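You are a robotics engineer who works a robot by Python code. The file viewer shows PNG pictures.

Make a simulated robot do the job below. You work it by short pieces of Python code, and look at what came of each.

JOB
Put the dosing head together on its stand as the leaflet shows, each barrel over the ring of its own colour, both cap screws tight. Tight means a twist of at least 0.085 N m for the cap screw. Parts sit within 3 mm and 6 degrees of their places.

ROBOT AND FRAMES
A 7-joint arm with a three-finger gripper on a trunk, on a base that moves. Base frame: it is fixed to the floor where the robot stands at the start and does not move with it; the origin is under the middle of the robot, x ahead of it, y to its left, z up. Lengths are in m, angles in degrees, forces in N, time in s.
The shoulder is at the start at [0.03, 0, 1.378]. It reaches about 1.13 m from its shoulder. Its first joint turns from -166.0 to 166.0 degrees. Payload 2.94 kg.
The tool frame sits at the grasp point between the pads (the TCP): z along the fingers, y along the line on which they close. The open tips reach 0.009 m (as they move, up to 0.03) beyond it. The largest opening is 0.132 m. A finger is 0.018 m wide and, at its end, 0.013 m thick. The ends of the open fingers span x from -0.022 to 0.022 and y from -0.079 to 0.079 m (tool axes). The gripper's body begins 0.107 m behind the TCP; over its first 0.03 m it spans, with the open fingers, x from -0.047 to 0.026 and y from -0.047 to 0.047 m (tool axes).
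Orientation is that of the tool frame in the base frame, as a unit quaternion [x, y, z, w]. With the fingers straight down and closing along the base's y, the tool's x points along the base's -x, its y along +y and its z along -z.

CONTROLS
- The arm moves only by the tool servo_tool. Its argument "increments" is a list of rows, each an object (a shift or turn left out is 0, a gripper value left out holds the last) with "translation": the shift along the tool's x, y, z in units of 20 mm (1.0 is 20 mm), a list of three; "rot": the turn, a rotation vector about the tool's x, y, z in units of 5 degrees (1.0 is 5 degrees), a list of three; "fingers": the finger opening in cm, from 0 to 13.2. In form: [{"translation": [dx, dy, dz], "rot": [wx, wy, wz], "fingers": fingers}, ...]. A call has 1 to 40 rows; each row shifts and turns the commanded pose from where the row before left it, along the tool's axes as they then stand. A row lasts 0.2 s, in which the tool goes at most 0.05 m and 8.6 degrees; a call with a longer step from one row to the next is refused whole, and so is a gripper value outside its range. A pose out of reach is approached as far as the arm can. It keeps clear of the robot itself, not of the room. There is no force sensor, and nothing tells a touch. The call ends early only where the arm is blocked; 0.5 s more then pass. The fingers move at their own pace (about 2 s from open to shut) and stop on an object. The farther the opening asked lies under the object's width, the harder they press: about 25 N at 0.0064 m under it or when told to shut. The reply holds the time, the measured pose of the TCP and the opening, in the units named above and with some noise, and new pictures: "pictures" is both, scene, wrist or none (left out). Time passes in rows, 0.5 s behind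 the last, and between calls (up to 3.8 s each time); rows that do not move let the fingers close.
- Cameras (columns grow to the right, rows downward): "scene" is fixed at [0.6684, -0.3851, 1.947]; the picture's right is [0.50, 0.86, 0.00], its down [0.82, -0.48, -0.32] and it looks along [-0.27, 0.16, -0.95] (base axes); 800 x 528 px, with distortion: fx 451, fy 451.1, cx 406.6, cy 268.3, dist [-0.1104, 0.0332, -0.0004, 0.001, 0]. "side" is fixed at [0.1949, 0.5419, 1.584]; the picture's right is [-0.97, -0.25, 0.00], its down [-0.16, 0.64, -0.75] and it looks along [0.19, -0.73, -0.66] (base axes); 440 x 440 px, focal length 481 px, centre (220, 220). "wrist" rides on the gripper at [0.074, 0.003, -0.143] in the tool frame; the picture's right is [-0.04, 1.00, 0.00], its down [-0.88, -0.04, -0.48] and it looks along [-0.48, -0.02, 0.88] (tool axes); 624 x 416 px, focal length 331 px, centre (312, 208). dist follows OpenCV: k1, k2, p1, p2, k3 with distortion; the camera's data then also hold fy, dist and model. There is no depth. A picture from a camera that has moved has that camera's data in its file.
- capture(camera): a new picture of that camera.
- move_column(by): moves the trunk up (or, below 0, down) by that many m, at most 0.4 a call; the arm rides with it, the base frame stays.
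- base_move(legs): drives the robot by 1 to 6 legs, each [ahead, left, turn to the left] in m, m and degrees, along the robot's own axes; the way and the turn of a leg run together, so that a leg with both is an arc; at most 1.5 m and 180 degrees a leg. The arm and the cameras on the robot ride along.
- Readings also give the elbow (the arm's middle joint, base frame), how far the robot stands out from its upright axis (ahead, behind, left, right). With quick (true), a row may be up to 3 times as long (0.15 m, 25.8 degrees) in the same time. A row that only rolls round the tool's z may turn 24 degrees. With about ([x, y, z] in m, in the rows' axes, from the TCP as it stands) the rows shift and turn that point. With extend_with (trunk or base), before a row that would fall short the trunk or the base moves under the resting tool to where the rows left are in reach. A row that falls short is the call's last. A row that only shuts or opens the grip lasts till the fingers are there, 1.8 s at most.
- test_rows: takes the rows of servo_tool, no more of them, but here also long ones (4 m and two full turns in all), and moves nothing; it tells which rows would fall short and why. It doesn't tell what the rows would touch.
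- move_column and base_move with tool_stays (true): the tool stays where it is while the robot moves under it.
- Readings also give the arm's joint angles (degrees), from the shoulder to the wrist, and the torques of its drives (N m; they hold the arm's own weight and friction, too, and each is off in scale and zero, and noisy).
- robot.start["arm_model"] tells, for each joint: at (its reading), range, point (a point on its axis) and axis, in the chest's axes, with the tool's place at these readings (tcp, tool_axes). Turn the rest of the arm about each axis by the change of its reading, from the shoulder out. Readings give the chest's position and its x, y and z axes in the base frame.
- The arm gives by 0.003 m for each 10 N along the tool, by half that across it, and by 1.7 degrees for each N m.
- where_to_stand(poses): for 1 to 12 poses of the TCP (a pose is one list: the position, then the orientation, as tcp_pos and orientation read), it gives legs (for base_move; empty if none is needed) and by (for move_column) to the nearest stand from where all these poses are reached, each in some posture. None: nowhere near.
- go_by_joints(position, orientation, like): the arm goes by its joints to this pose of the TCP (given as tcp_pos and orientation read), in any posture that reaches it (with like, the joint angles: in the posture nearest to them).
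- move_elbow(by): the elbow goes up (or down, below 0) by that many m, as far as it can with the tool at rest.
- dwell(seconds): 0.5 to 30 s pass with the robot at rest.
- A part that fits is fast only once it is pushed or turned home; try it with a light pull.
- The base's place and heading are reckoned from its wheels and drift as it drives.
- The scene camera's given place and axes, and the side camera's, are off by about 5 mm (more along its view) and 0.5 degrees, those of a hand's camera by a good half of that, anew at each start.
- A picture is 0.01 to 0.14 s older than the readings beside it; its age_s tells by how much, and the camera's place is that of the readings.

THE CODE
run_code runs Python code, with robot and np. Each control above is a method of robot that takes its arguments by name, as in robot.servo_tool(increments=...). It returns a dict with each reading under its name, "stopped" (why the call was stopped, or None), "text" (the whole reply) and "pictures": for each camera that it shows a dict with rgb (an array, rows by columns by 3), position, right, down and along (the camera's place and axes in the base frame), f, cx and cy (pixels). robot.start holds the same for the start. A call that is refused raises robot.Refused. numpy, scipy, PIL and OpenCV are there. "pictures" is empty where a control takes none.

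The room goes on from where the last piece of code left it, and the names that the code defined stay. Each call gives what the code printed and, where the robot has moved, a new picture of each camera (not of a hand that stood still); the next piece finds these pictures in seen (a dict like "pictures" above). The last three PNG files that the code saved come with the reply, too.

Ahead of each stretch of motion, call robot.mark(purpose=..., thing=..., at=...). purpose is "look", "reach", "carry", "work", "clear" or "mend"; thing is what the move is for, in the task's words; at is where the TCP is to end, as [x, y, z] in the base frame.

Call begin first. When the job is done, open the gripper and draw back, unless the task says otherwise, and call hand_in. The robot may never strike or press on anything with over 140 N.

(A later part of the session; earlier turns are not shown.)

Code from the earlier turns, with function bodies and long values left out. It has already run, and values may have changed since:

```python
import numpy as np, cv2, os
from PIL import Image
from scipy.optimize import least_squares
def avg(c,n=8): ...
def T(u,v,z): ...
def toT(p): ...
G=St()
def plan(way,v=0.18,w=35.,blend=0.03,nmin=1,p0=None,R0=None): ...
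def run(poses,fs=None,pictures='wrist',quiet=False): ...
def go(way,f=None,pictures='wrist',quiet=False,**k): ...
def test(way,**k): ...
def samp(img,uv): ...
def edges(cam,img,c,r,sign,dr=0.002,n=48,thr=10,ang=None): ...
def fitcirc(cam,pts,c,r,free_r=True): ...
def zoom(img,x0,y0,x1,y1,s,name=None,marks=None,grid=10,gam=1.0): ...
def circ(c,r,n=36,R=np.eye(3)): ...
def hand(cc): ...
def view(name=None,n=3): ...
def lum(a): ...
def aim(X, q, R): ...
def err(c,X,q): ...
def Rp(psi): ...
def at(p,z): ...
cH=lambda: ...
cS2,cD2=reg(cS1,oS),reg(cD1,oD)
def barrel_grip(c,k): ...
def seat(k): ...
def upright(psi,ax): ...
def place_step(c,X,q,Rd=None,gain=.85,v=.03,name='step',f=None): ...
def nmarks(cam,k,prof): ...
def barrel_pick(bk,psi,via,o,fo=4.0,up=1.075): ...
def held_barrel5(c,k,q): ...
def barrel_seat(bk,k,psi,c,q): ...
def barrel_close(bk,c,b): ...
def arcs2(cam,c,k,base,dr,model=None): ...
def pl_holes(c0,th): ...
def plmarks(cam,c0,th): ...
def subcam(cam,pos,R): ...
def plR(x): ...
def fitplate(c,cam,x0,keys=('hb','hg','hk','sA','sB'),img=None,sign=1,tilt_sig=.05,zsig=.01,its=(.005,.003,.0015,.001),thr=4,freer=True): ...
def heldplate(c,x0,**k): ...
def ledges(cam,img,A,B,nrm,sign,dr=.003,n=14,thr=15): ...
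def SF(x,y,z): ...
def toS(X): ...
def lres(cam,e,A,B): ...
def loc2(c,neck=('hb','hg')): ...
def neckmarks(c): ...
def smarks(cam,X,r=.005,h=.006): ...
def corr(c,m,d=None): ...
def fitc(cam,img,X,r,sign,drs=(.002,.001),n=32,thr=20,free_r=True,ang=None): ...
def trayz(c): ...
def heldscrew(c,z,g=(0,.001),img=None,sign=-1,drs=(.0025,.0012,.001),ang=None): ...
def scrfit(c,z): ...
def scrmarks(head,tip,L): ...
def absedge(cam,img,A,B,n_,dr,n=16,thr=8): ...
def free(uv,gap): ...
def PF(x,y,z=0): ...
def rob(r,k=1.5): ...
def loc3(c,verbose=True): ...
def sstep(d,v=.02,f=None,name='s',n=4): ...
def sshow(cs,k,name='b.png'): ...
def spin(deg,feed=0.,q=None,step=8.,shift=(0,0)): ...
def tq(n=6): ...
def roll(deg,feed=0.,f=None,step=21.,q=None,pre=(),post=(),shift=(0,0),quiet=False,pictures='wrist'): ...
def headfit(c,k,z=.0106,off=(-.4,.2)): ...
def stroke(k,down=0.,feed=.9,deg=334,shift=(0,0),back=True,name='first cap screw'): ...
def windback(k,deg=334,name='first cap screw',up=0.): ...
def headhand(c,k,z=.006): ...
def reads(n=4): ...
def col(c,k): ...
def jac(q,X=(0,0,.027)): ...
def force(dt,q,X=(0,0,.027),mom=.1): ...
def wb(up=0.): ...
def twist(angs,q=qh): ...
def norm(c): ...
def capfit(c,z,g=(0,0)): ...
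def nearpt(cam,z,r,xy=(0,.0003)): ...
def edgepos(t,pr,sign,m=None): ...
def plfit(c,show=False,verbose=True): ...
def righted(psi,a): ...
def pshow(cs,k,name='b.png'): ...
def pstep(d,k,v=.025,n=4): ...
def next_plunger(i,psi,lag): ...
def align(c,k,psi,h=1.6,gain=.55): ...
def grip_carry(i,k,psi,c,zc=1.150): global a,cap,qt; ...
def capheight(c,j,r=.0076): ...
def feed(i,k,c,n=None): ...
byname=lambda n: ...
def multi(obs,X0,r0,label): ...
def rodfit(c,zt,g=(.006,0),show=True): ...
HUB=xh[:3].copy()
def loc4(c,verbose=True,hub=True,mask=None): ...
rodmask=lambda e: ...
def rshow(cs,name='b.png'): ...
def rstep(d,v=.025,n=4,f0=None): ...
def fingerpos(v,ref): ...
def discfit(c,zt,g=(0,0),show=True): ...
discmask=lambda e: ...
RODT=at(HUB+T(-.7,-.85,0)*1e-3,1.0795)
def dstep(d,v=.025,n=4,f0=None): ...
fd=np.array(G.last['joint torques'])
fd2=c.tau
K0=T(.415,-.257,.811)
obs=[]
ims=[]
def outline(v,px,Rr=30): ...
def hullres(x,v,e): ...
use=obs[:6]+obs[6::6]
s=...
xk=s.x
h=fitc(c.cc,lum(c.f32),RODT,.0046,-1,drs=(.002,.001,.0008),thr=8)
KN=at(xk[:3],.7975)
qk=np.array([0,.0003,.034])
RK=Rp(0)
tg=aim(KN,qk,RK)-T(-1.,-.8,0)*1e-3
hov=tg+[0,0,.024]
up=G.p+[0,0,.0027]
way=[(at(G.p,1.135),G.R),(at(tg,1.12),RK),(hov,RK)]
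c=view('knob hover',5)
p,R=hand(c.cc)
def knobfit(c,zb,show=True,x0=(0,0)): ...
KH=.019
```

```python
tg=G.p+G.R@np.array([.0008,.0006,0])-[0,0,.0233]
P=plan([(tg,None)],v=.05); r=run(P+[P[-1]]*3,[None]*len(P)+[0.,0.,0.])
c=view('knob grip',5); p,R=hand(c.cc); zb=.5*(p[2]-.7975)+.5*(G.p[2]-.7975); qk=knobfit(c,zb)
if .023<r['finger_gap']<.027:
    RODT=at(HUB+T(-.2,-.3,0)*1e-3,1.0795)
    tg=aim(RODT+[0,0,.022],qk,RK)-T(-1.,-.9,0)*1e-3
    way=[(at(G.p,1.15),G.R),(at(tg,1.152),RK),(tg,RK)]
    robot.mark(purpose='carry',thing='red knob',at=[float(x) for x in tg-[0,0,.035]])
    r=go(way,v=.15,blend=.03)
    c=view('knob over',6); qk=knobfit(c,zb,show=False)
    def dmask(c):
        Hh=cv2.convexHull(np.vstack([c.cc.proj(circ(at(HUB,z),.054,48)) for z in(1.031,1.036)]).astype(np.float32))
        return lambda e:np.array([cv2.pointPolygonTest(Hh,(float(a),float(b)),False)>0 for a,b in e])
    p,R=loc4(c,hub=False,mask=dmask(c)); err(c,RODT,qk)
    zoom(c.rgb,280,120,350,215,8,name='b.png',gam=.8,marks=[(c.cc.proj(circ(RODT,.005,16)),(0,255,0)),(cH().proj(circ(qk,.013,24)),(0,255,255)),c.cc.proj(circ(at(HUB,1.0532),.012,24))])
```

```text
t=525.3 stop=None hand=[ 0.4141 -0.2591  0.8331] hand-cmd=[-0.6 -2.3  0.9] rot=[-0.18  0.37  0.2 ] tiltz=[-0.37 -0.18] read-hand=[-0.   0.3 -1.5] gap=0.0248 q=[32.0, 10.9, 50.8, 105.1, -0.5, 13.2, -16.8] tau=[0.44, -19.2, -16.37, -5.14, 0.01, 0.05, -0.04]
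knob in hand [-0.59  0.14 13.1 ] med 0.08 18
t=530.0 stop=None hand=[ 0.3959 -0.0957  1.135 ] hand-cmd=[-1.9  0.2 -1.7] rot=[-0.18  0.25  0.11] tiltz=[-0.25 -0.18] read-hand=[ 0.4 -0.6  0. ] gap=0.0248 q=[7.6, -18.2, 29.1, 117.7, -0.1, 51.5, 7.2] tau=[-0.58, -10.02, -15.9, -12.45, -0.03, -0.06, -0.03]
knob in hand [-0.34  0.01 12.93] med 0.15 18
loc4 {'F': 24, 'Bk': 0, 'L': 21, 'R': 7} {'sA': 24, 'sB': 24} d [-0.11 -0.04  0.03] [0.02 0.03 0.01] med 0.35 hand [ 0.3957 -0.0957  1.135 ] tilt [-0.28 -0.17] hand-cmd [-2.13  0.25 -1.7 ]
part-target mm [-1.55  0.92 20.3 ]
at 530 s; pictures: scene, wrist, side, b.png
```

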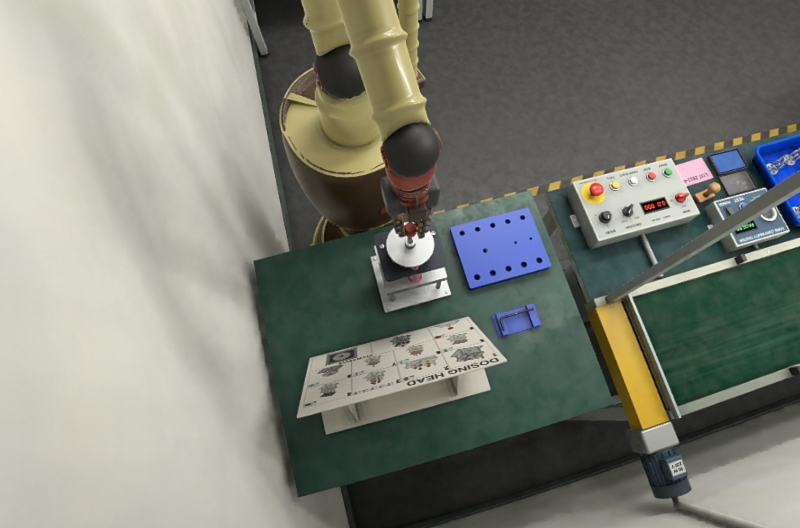

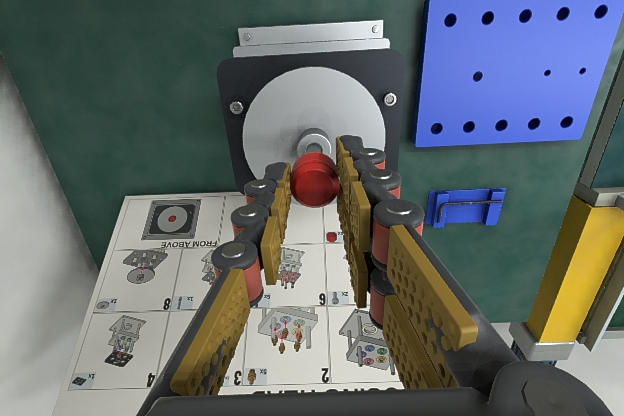

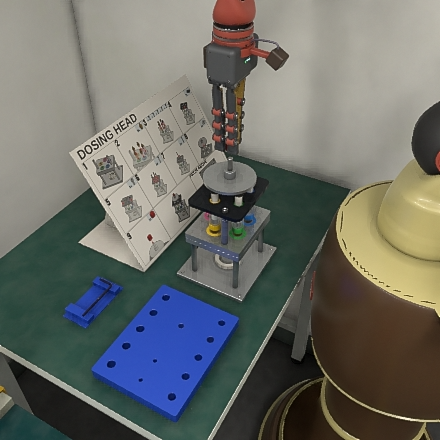

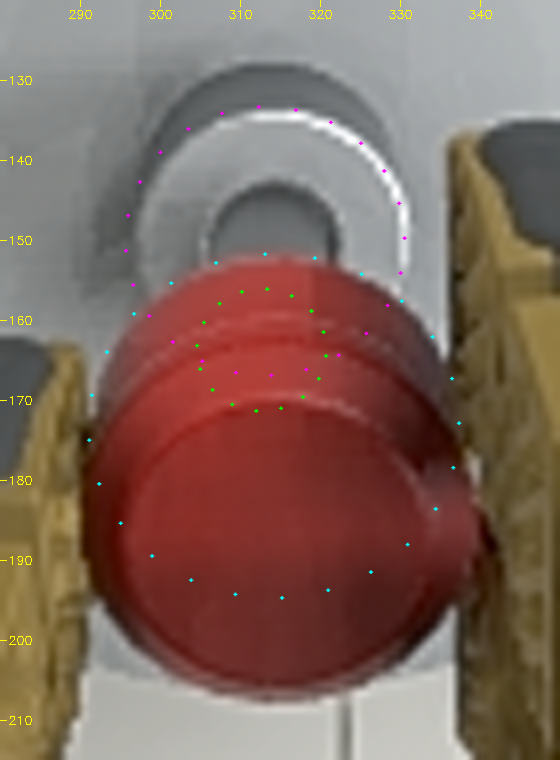

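```python
L_=lum(c.f32)
h=fitc(c.cc,L_,at(HUB,1.0532),.0054,1,drs=(.002,.001),thr=10,ang=(95,235)); print('rod at hub top',np.round(toT(h[0]-HUB)*1e3,2),h[1],len(h[3]))
e=edges(c.cc,c.f32[...,0],at(HUB,1.0365),.052,-1,.003,n=72,thr=25); e=e[free(e,c.gap)]; X,rr,md=fitcirc(c.cc,e,at(HUB,1.0365),.052); print('disc rim',np.round(toT(X-HUB)*1e3,2),rr,md,len(e))
s2=avg('side',14)
Image.fromarray(np.hstack([zoom(k,218,148,244,180,20,gam=.8,marks=[cD2.proj(circ(at(HUB,1.0795),.005,12))]) for k in (s['rgb'] if isinstance(s,dict) else s2['rgb'],s2['rgb'])])).save('a.png')
```

```text
rod at hub top [ 0.12  0.93 34.14] 0.005641604716596278 32
disc rim [ 0.48  0.61 17.44] 0.05219114920811153 0.10230382077134431 42
Traceback (most recent call last):
  File "code189", line 5, in <module>
    Image.fromarray(np.hstack([zoom(k,218,148,244,180,20,gam=.8,marks=[cD2.proj(circ(at(HUB,1.0795),.005,12))]) for k in (s['rgb'] if isinstance(s,dict) else s2['rgb'],s2['rgb'])])).save('a.png')
                                                                                                                          ~^^^^^^^
KeyError: 'rgb'
at 530 s; pictures: none, as the robot has not moved
```

```python
zoom(s2['rgb'],216,140,246,182,20,name='a.png',gam=.8,marks=[cD2.proj(circ(at(HUB,1.0795),.005,12)),(cD2.proj(circ(at(HUB,1.0532),.012,16)),(0,255,0))])
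L2=lum(s2['f32']); n_=cD2.proj(at(HUB,1.0795)[None])[0]; print(n_)
w=L2[int(n_[1])-1:int(n_[1])+4,int(n_[0])-5:int(n_[0])+6]; print(np.round(w).astype(int),int(n_[0])-5)
```

```text
[230.1189 158.2276]
[[174  50  34  93 115 112 114 113  44  43  44]
 [165 124  67  96 109 100 108 142  49  45  47]
 [160 170  61 112 248 194 139  85  39  47  47]
 [144 165 130  73  87  74  72  76  43  42  42]
 [125 128 106  74  75  72  75  95 106  87  66]] 225
at 530 s; pictures: a.png
```

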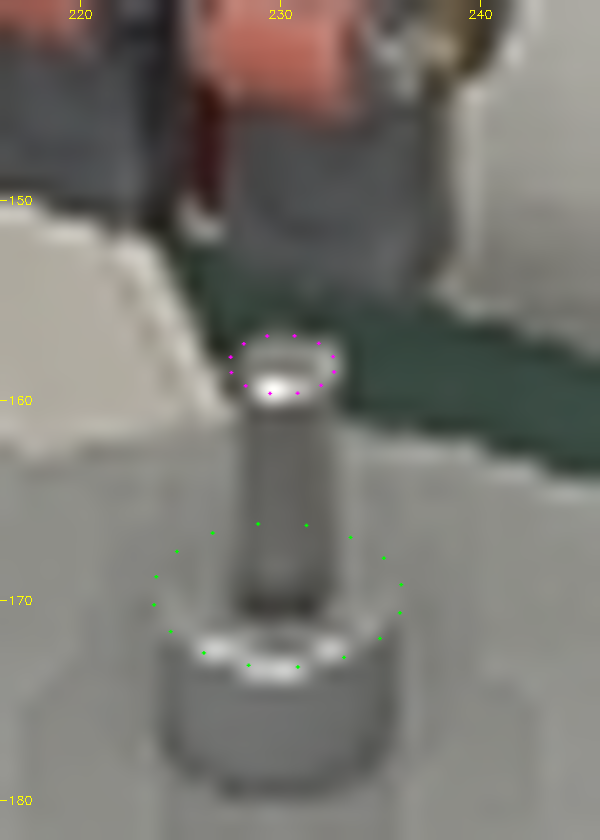

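```python
RODT=at(HUB+T(-.1,.4,0)*1e-3,1.0795); qk=np.array([-.0002,.0001,.0347])
def kstep(d,v=.025,n=4,f0=None):
    r=go([(G.p+T(*d)*1e-3,None)],None,v=v,quiet=True); c=view('k',n); p,R=loc4(c,False,hub=False,mask=dmask(c)); c.tau=np.array(r['joint torques'])
    c.e=toT(p+R@qk-RODT)*1e3; c.lag=toT(p-G.p)*1e3
    print(r['time'],r['stopped'],'knob bottom-rod top',np.round(c.e,2),'hand-cmd',np.round(c.lag,2),'n',[len(e) for e in c.E],'gap',r['finger_gap'],'F',force(c.tau-f0,c.q)[:3] if f0 is not None else c.tau); knobfit(c,.0347,show=False); return c
fk0=np.array(G.last['joint torques'])
c=kstep([.6,.4,-19.5],v=.035,f0=fk0); fk0=(fk0+c.tau)/2
if np.hypot(*c.e[:2])<1.:
    c=kstep([0,0,-c.e[2]-5.5],v=.02,f0=fk0)
```

```text
531.5 None knob bottom-rod top [ 0.67 -0.16  1.82] hand-cmd [-0.22 -0.56 -1.13] n [24, 0, 23, 8, 24, 24] gap 0.0248 F [-0.96  0.09  0.07]
knob in hand [-0.13 -0.01 12.91] med 0.17 18
532.4 None knob bottom-rod top [ 0.35  0.14 -4.01] hand-cmd [-0.58 -0.25  0.35] n [24, 0, 23, 7, 24, 24] gap 0.0248 F [-0.02  0.78 -0.57]
knob in hand [-0.14 -0.   12.91] med 0.16 18
at 533 s; pictures: scene, wrist, side
```

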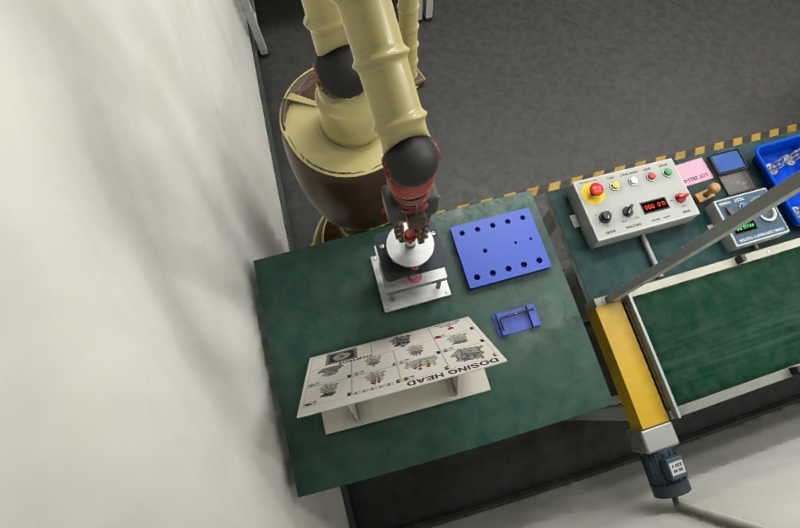

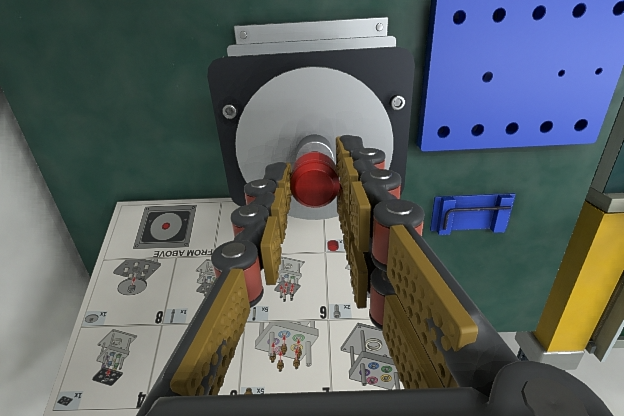

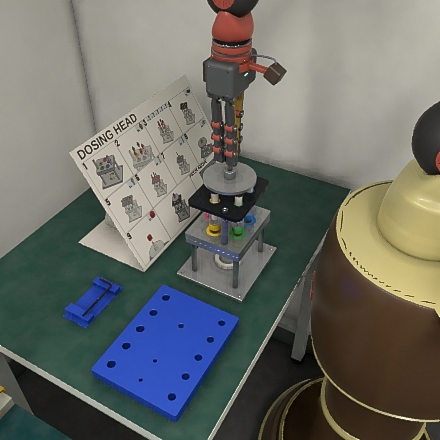

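```python
robot.mark(purpose='work',thing='red knob (press home)',at=[float(x) for x in G.p-[0,0,.012]])
c=kstep([0,0,-8.],v=.015,f0=fk0)
if force(c.tau-fk0,c.q)[2]>-15: c=kstep([0,0,-5.],v=.015,f0=fk0)
```

```text
533.7 None knob bottom-rod top [  0.41  -0.9  -11.71] hand-cmd [-0.46 -1.36  0.65] n [24, 0, 23, 7, 24, 24] gap 0.0248 F [-0.42 -0.22  0.68]
knob in hand [-0.15  0.03 12.91] med 0.12 18
534.6 None knob bottom-rod top [  0.6  -0.4 -12.4] hand-cmd [-0.33 -0.84  4.96] n [24, 0, 23, 7, 24, 24] gap 0.0248 F [  2.25   0.78 -13.98]
knob in hand [-0.16  0.08 12.93] med 0.09 18
at 535 s; pictures: scene, wrist, side
```

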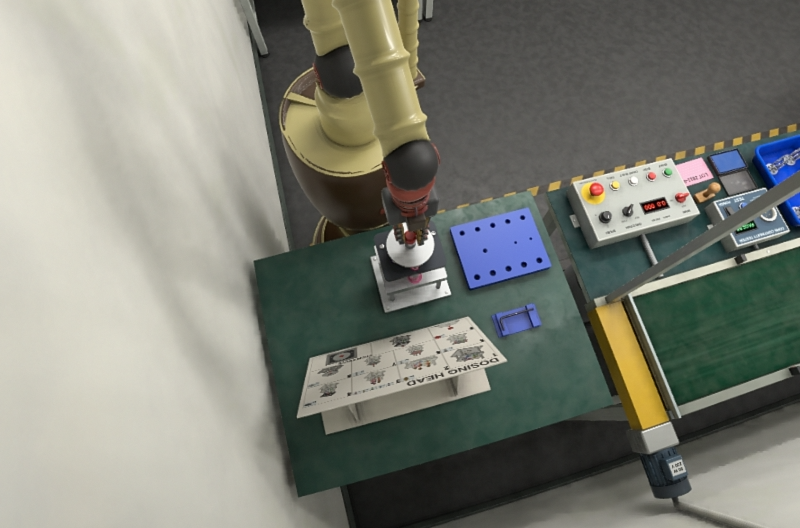

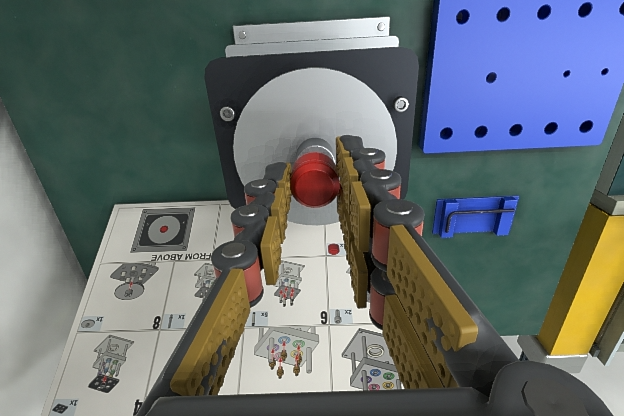

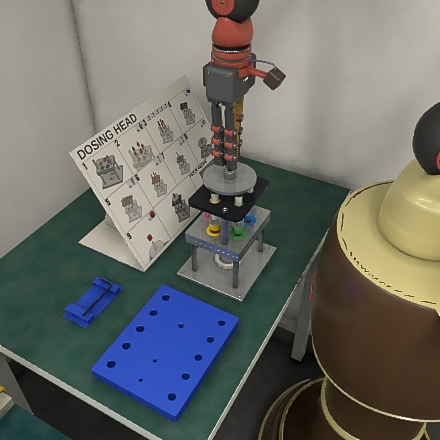

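```python
c=kstep([0,0,-6.],v=.015,f0=fk0)
```

```text
535.6 None knob bottom-rod top [  1.54  -0.29 -12.6 ] hand-cmd [ 0.46 -0.84 10.76] n [23, 0, 23, 8, 22, 24] gap 0.0248 F [  3.82   1.08 -28.54]
knob in hand [-0.21  0.   12.97] med 0.1 18
at 536 s; pictures: scene, wrist, side
```

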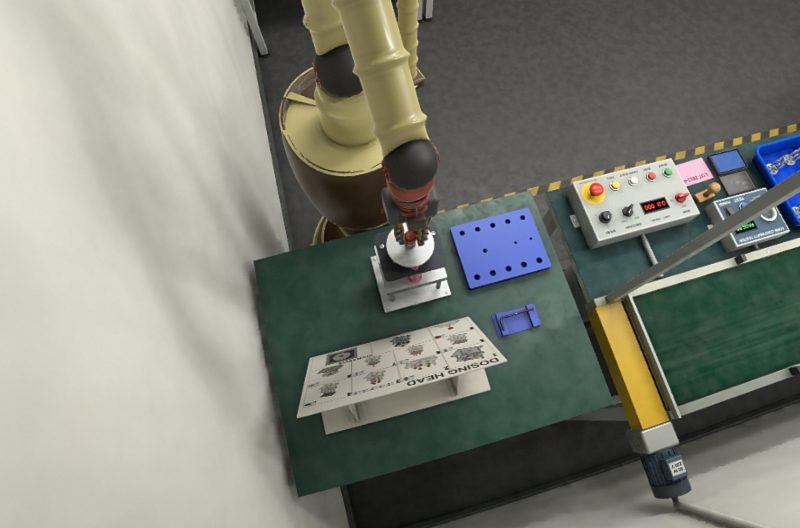

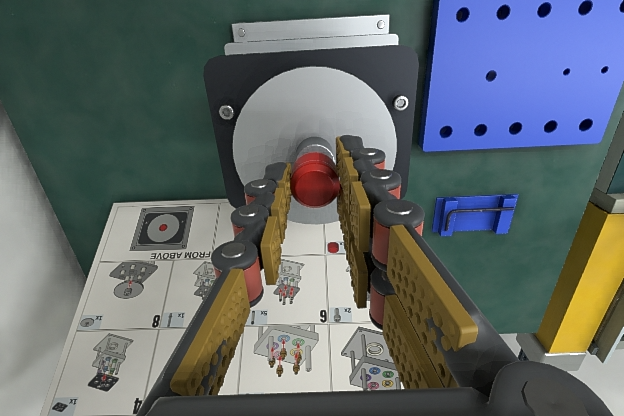

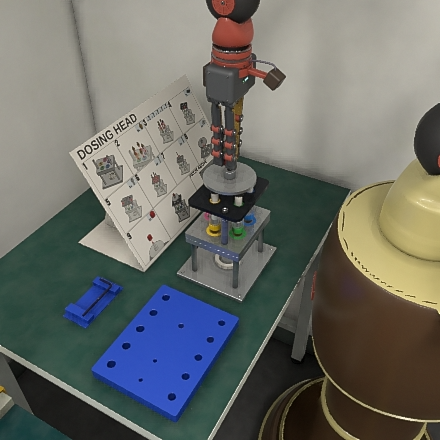

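```python
robot.mark(purpose='work',thing='red knob (light pull)',at=[float(x) for x in G.p+[0,0,.0132]])
c=kstep([0,0,13.2],v=.035,f0=fk0)
```

```text
536.7 None knob bottom-rod top [  0.93  -0.22 -12.66] hand-cmd [-0.21 -0.75 -2.5 ] n [23, 0, 24, 8, 24, 24] gap 0.0248 F [-3.23 -0.94  4.55]
knob in hand [-0.21  0.02 12.97] med 0.11 18
at 537 s; pictures: scene, wrist, side
```

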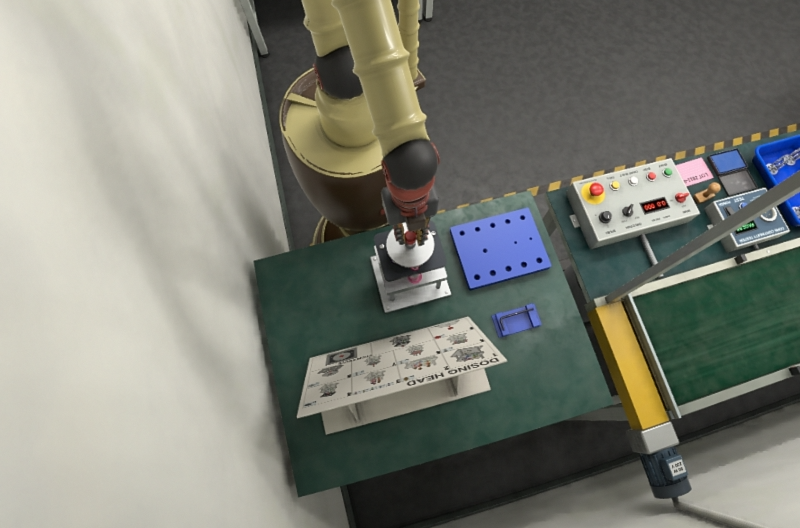

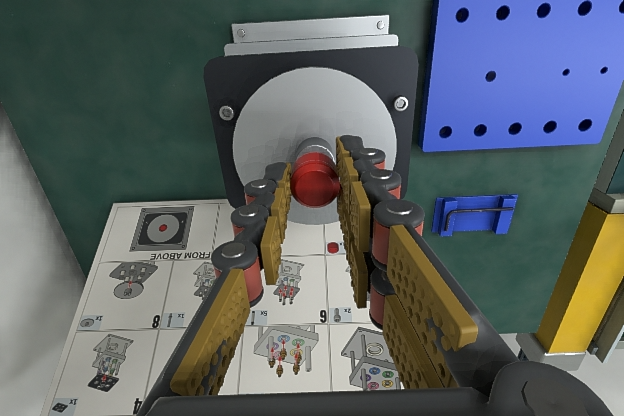

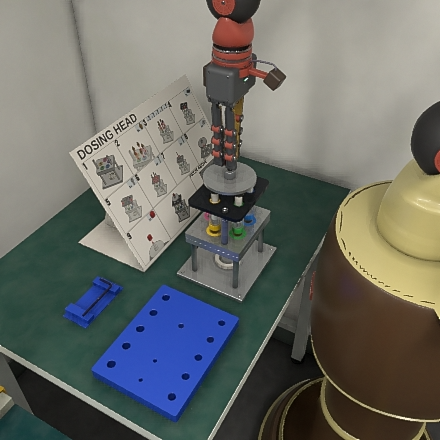

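```python
dn=G.p-[0,0,.002]; end=T(.385,-.03,1.20)
way=[(at(G.p,1.16),G.R),(end,G.R)]
test(way)
robot.mark(purpose='clear',thing='red knob',at=[float(x) for x in end])
run([(dn,G.R),(dn,G.R)],[None,5.0],quiet=True,pictures='none')
r=go(way,v=.12,blend=.03)
c=view('final',6)
s2=avg('side',14); zoom(s2['rgb'],170,135,290,305,6,name='a.png',gam=.75,grid=0)
v=byname('hg hover')[0]; v2=byname('hy hover')[0]; v3=byname('hb hover')[0]
def crop(v,x,y,h,ang): return np.array(Image.fromarray(v.rgb[y-h:y+h,x-h:x+h]).resize((520,520),Image.LANCZOS).rotate(ang,Image.BICUBIC))
Image.fromarray(np.hstack([crop(v2,165,140,40,140),crop(byname('hp hover')[0],450,117,40,90),crop(G.views[0],327,228,36,180)])).save('b.png')
```

```text
every row is in reach
t=539.9 stop=None hand=[ 0.3841 -0.0305  1.1981] hand-cmd=[-0.9 -0.5 -1.9] rot=[-0.15  0.04  0.1 ] tiltz=[-0.04 -0.15] read-hand=[-0.5  1.  -1.1] gap=0.0499 q=[-3.0, -19.9, 24.6, 115.0, -0.2, 60.1, 17.8] tau=[0.11, -9.0, -15.8, -13.54, 0.18, 0.09, -0.07]
at 540 s; pictures: scene, wrist, side, a.png, b.png
```

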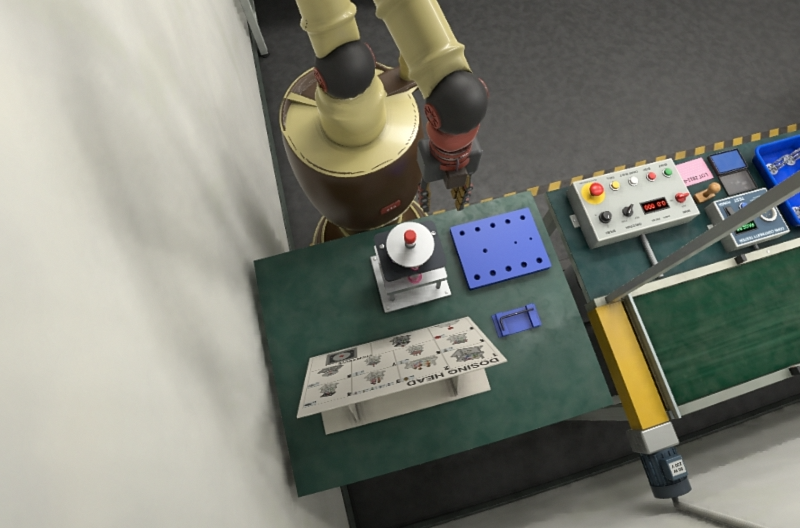

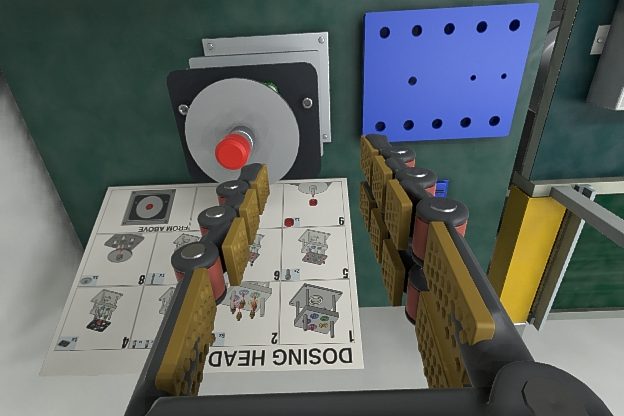

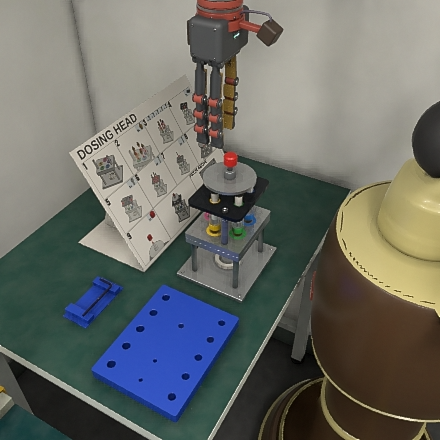

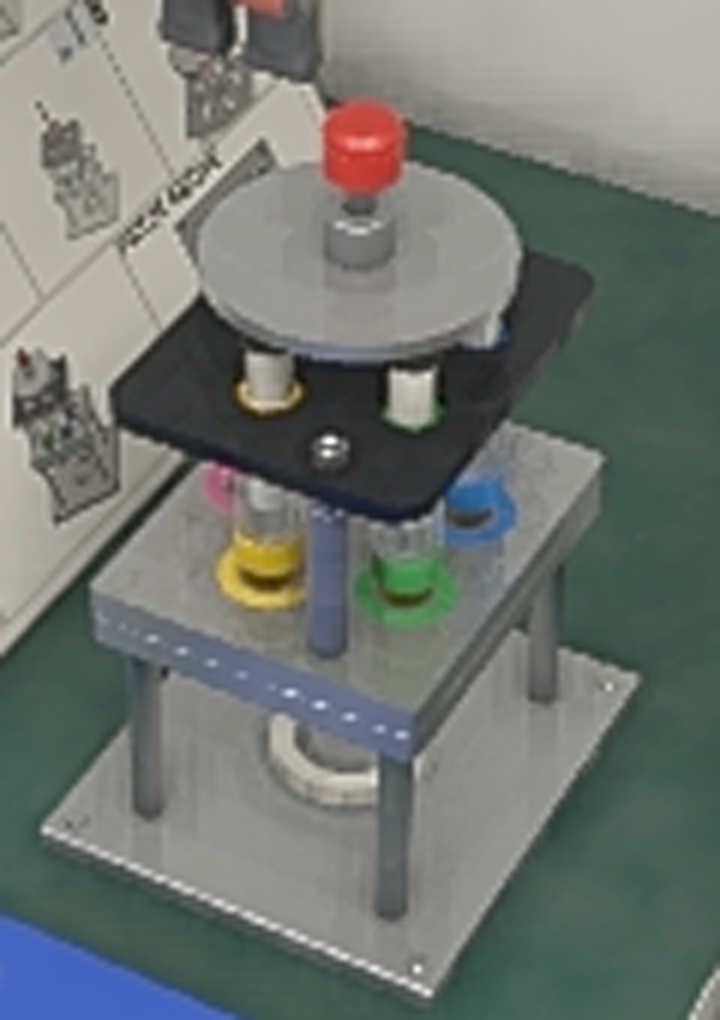

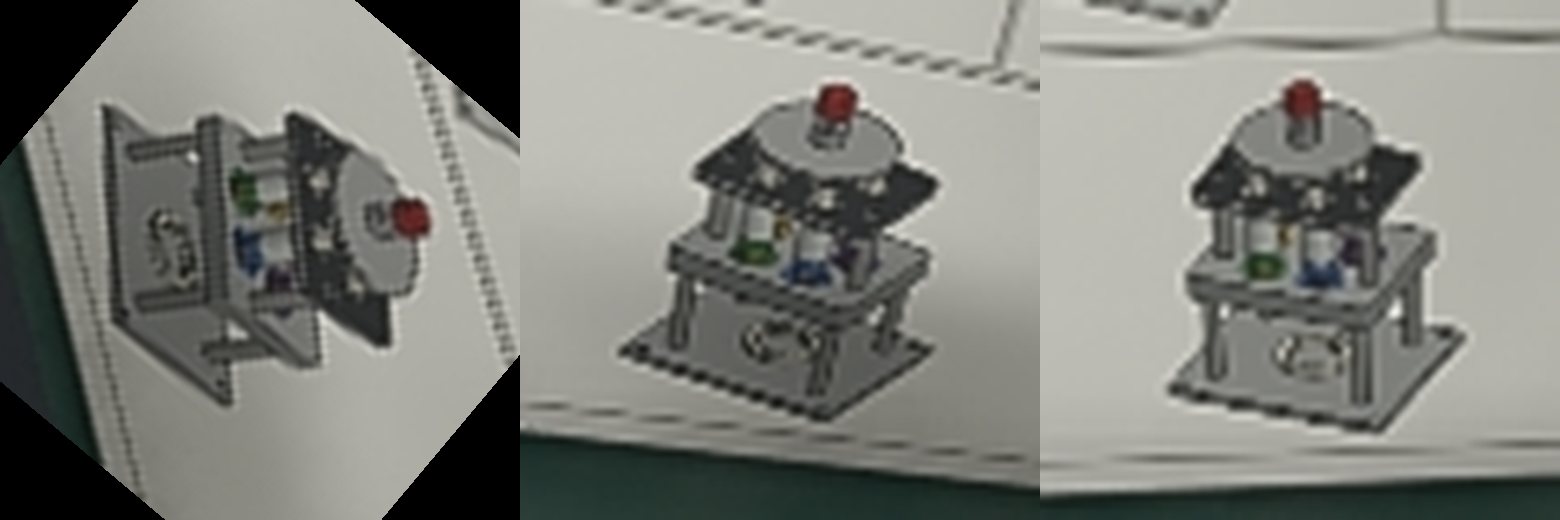

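Request:
hand_in()

```text
Handed in.
```

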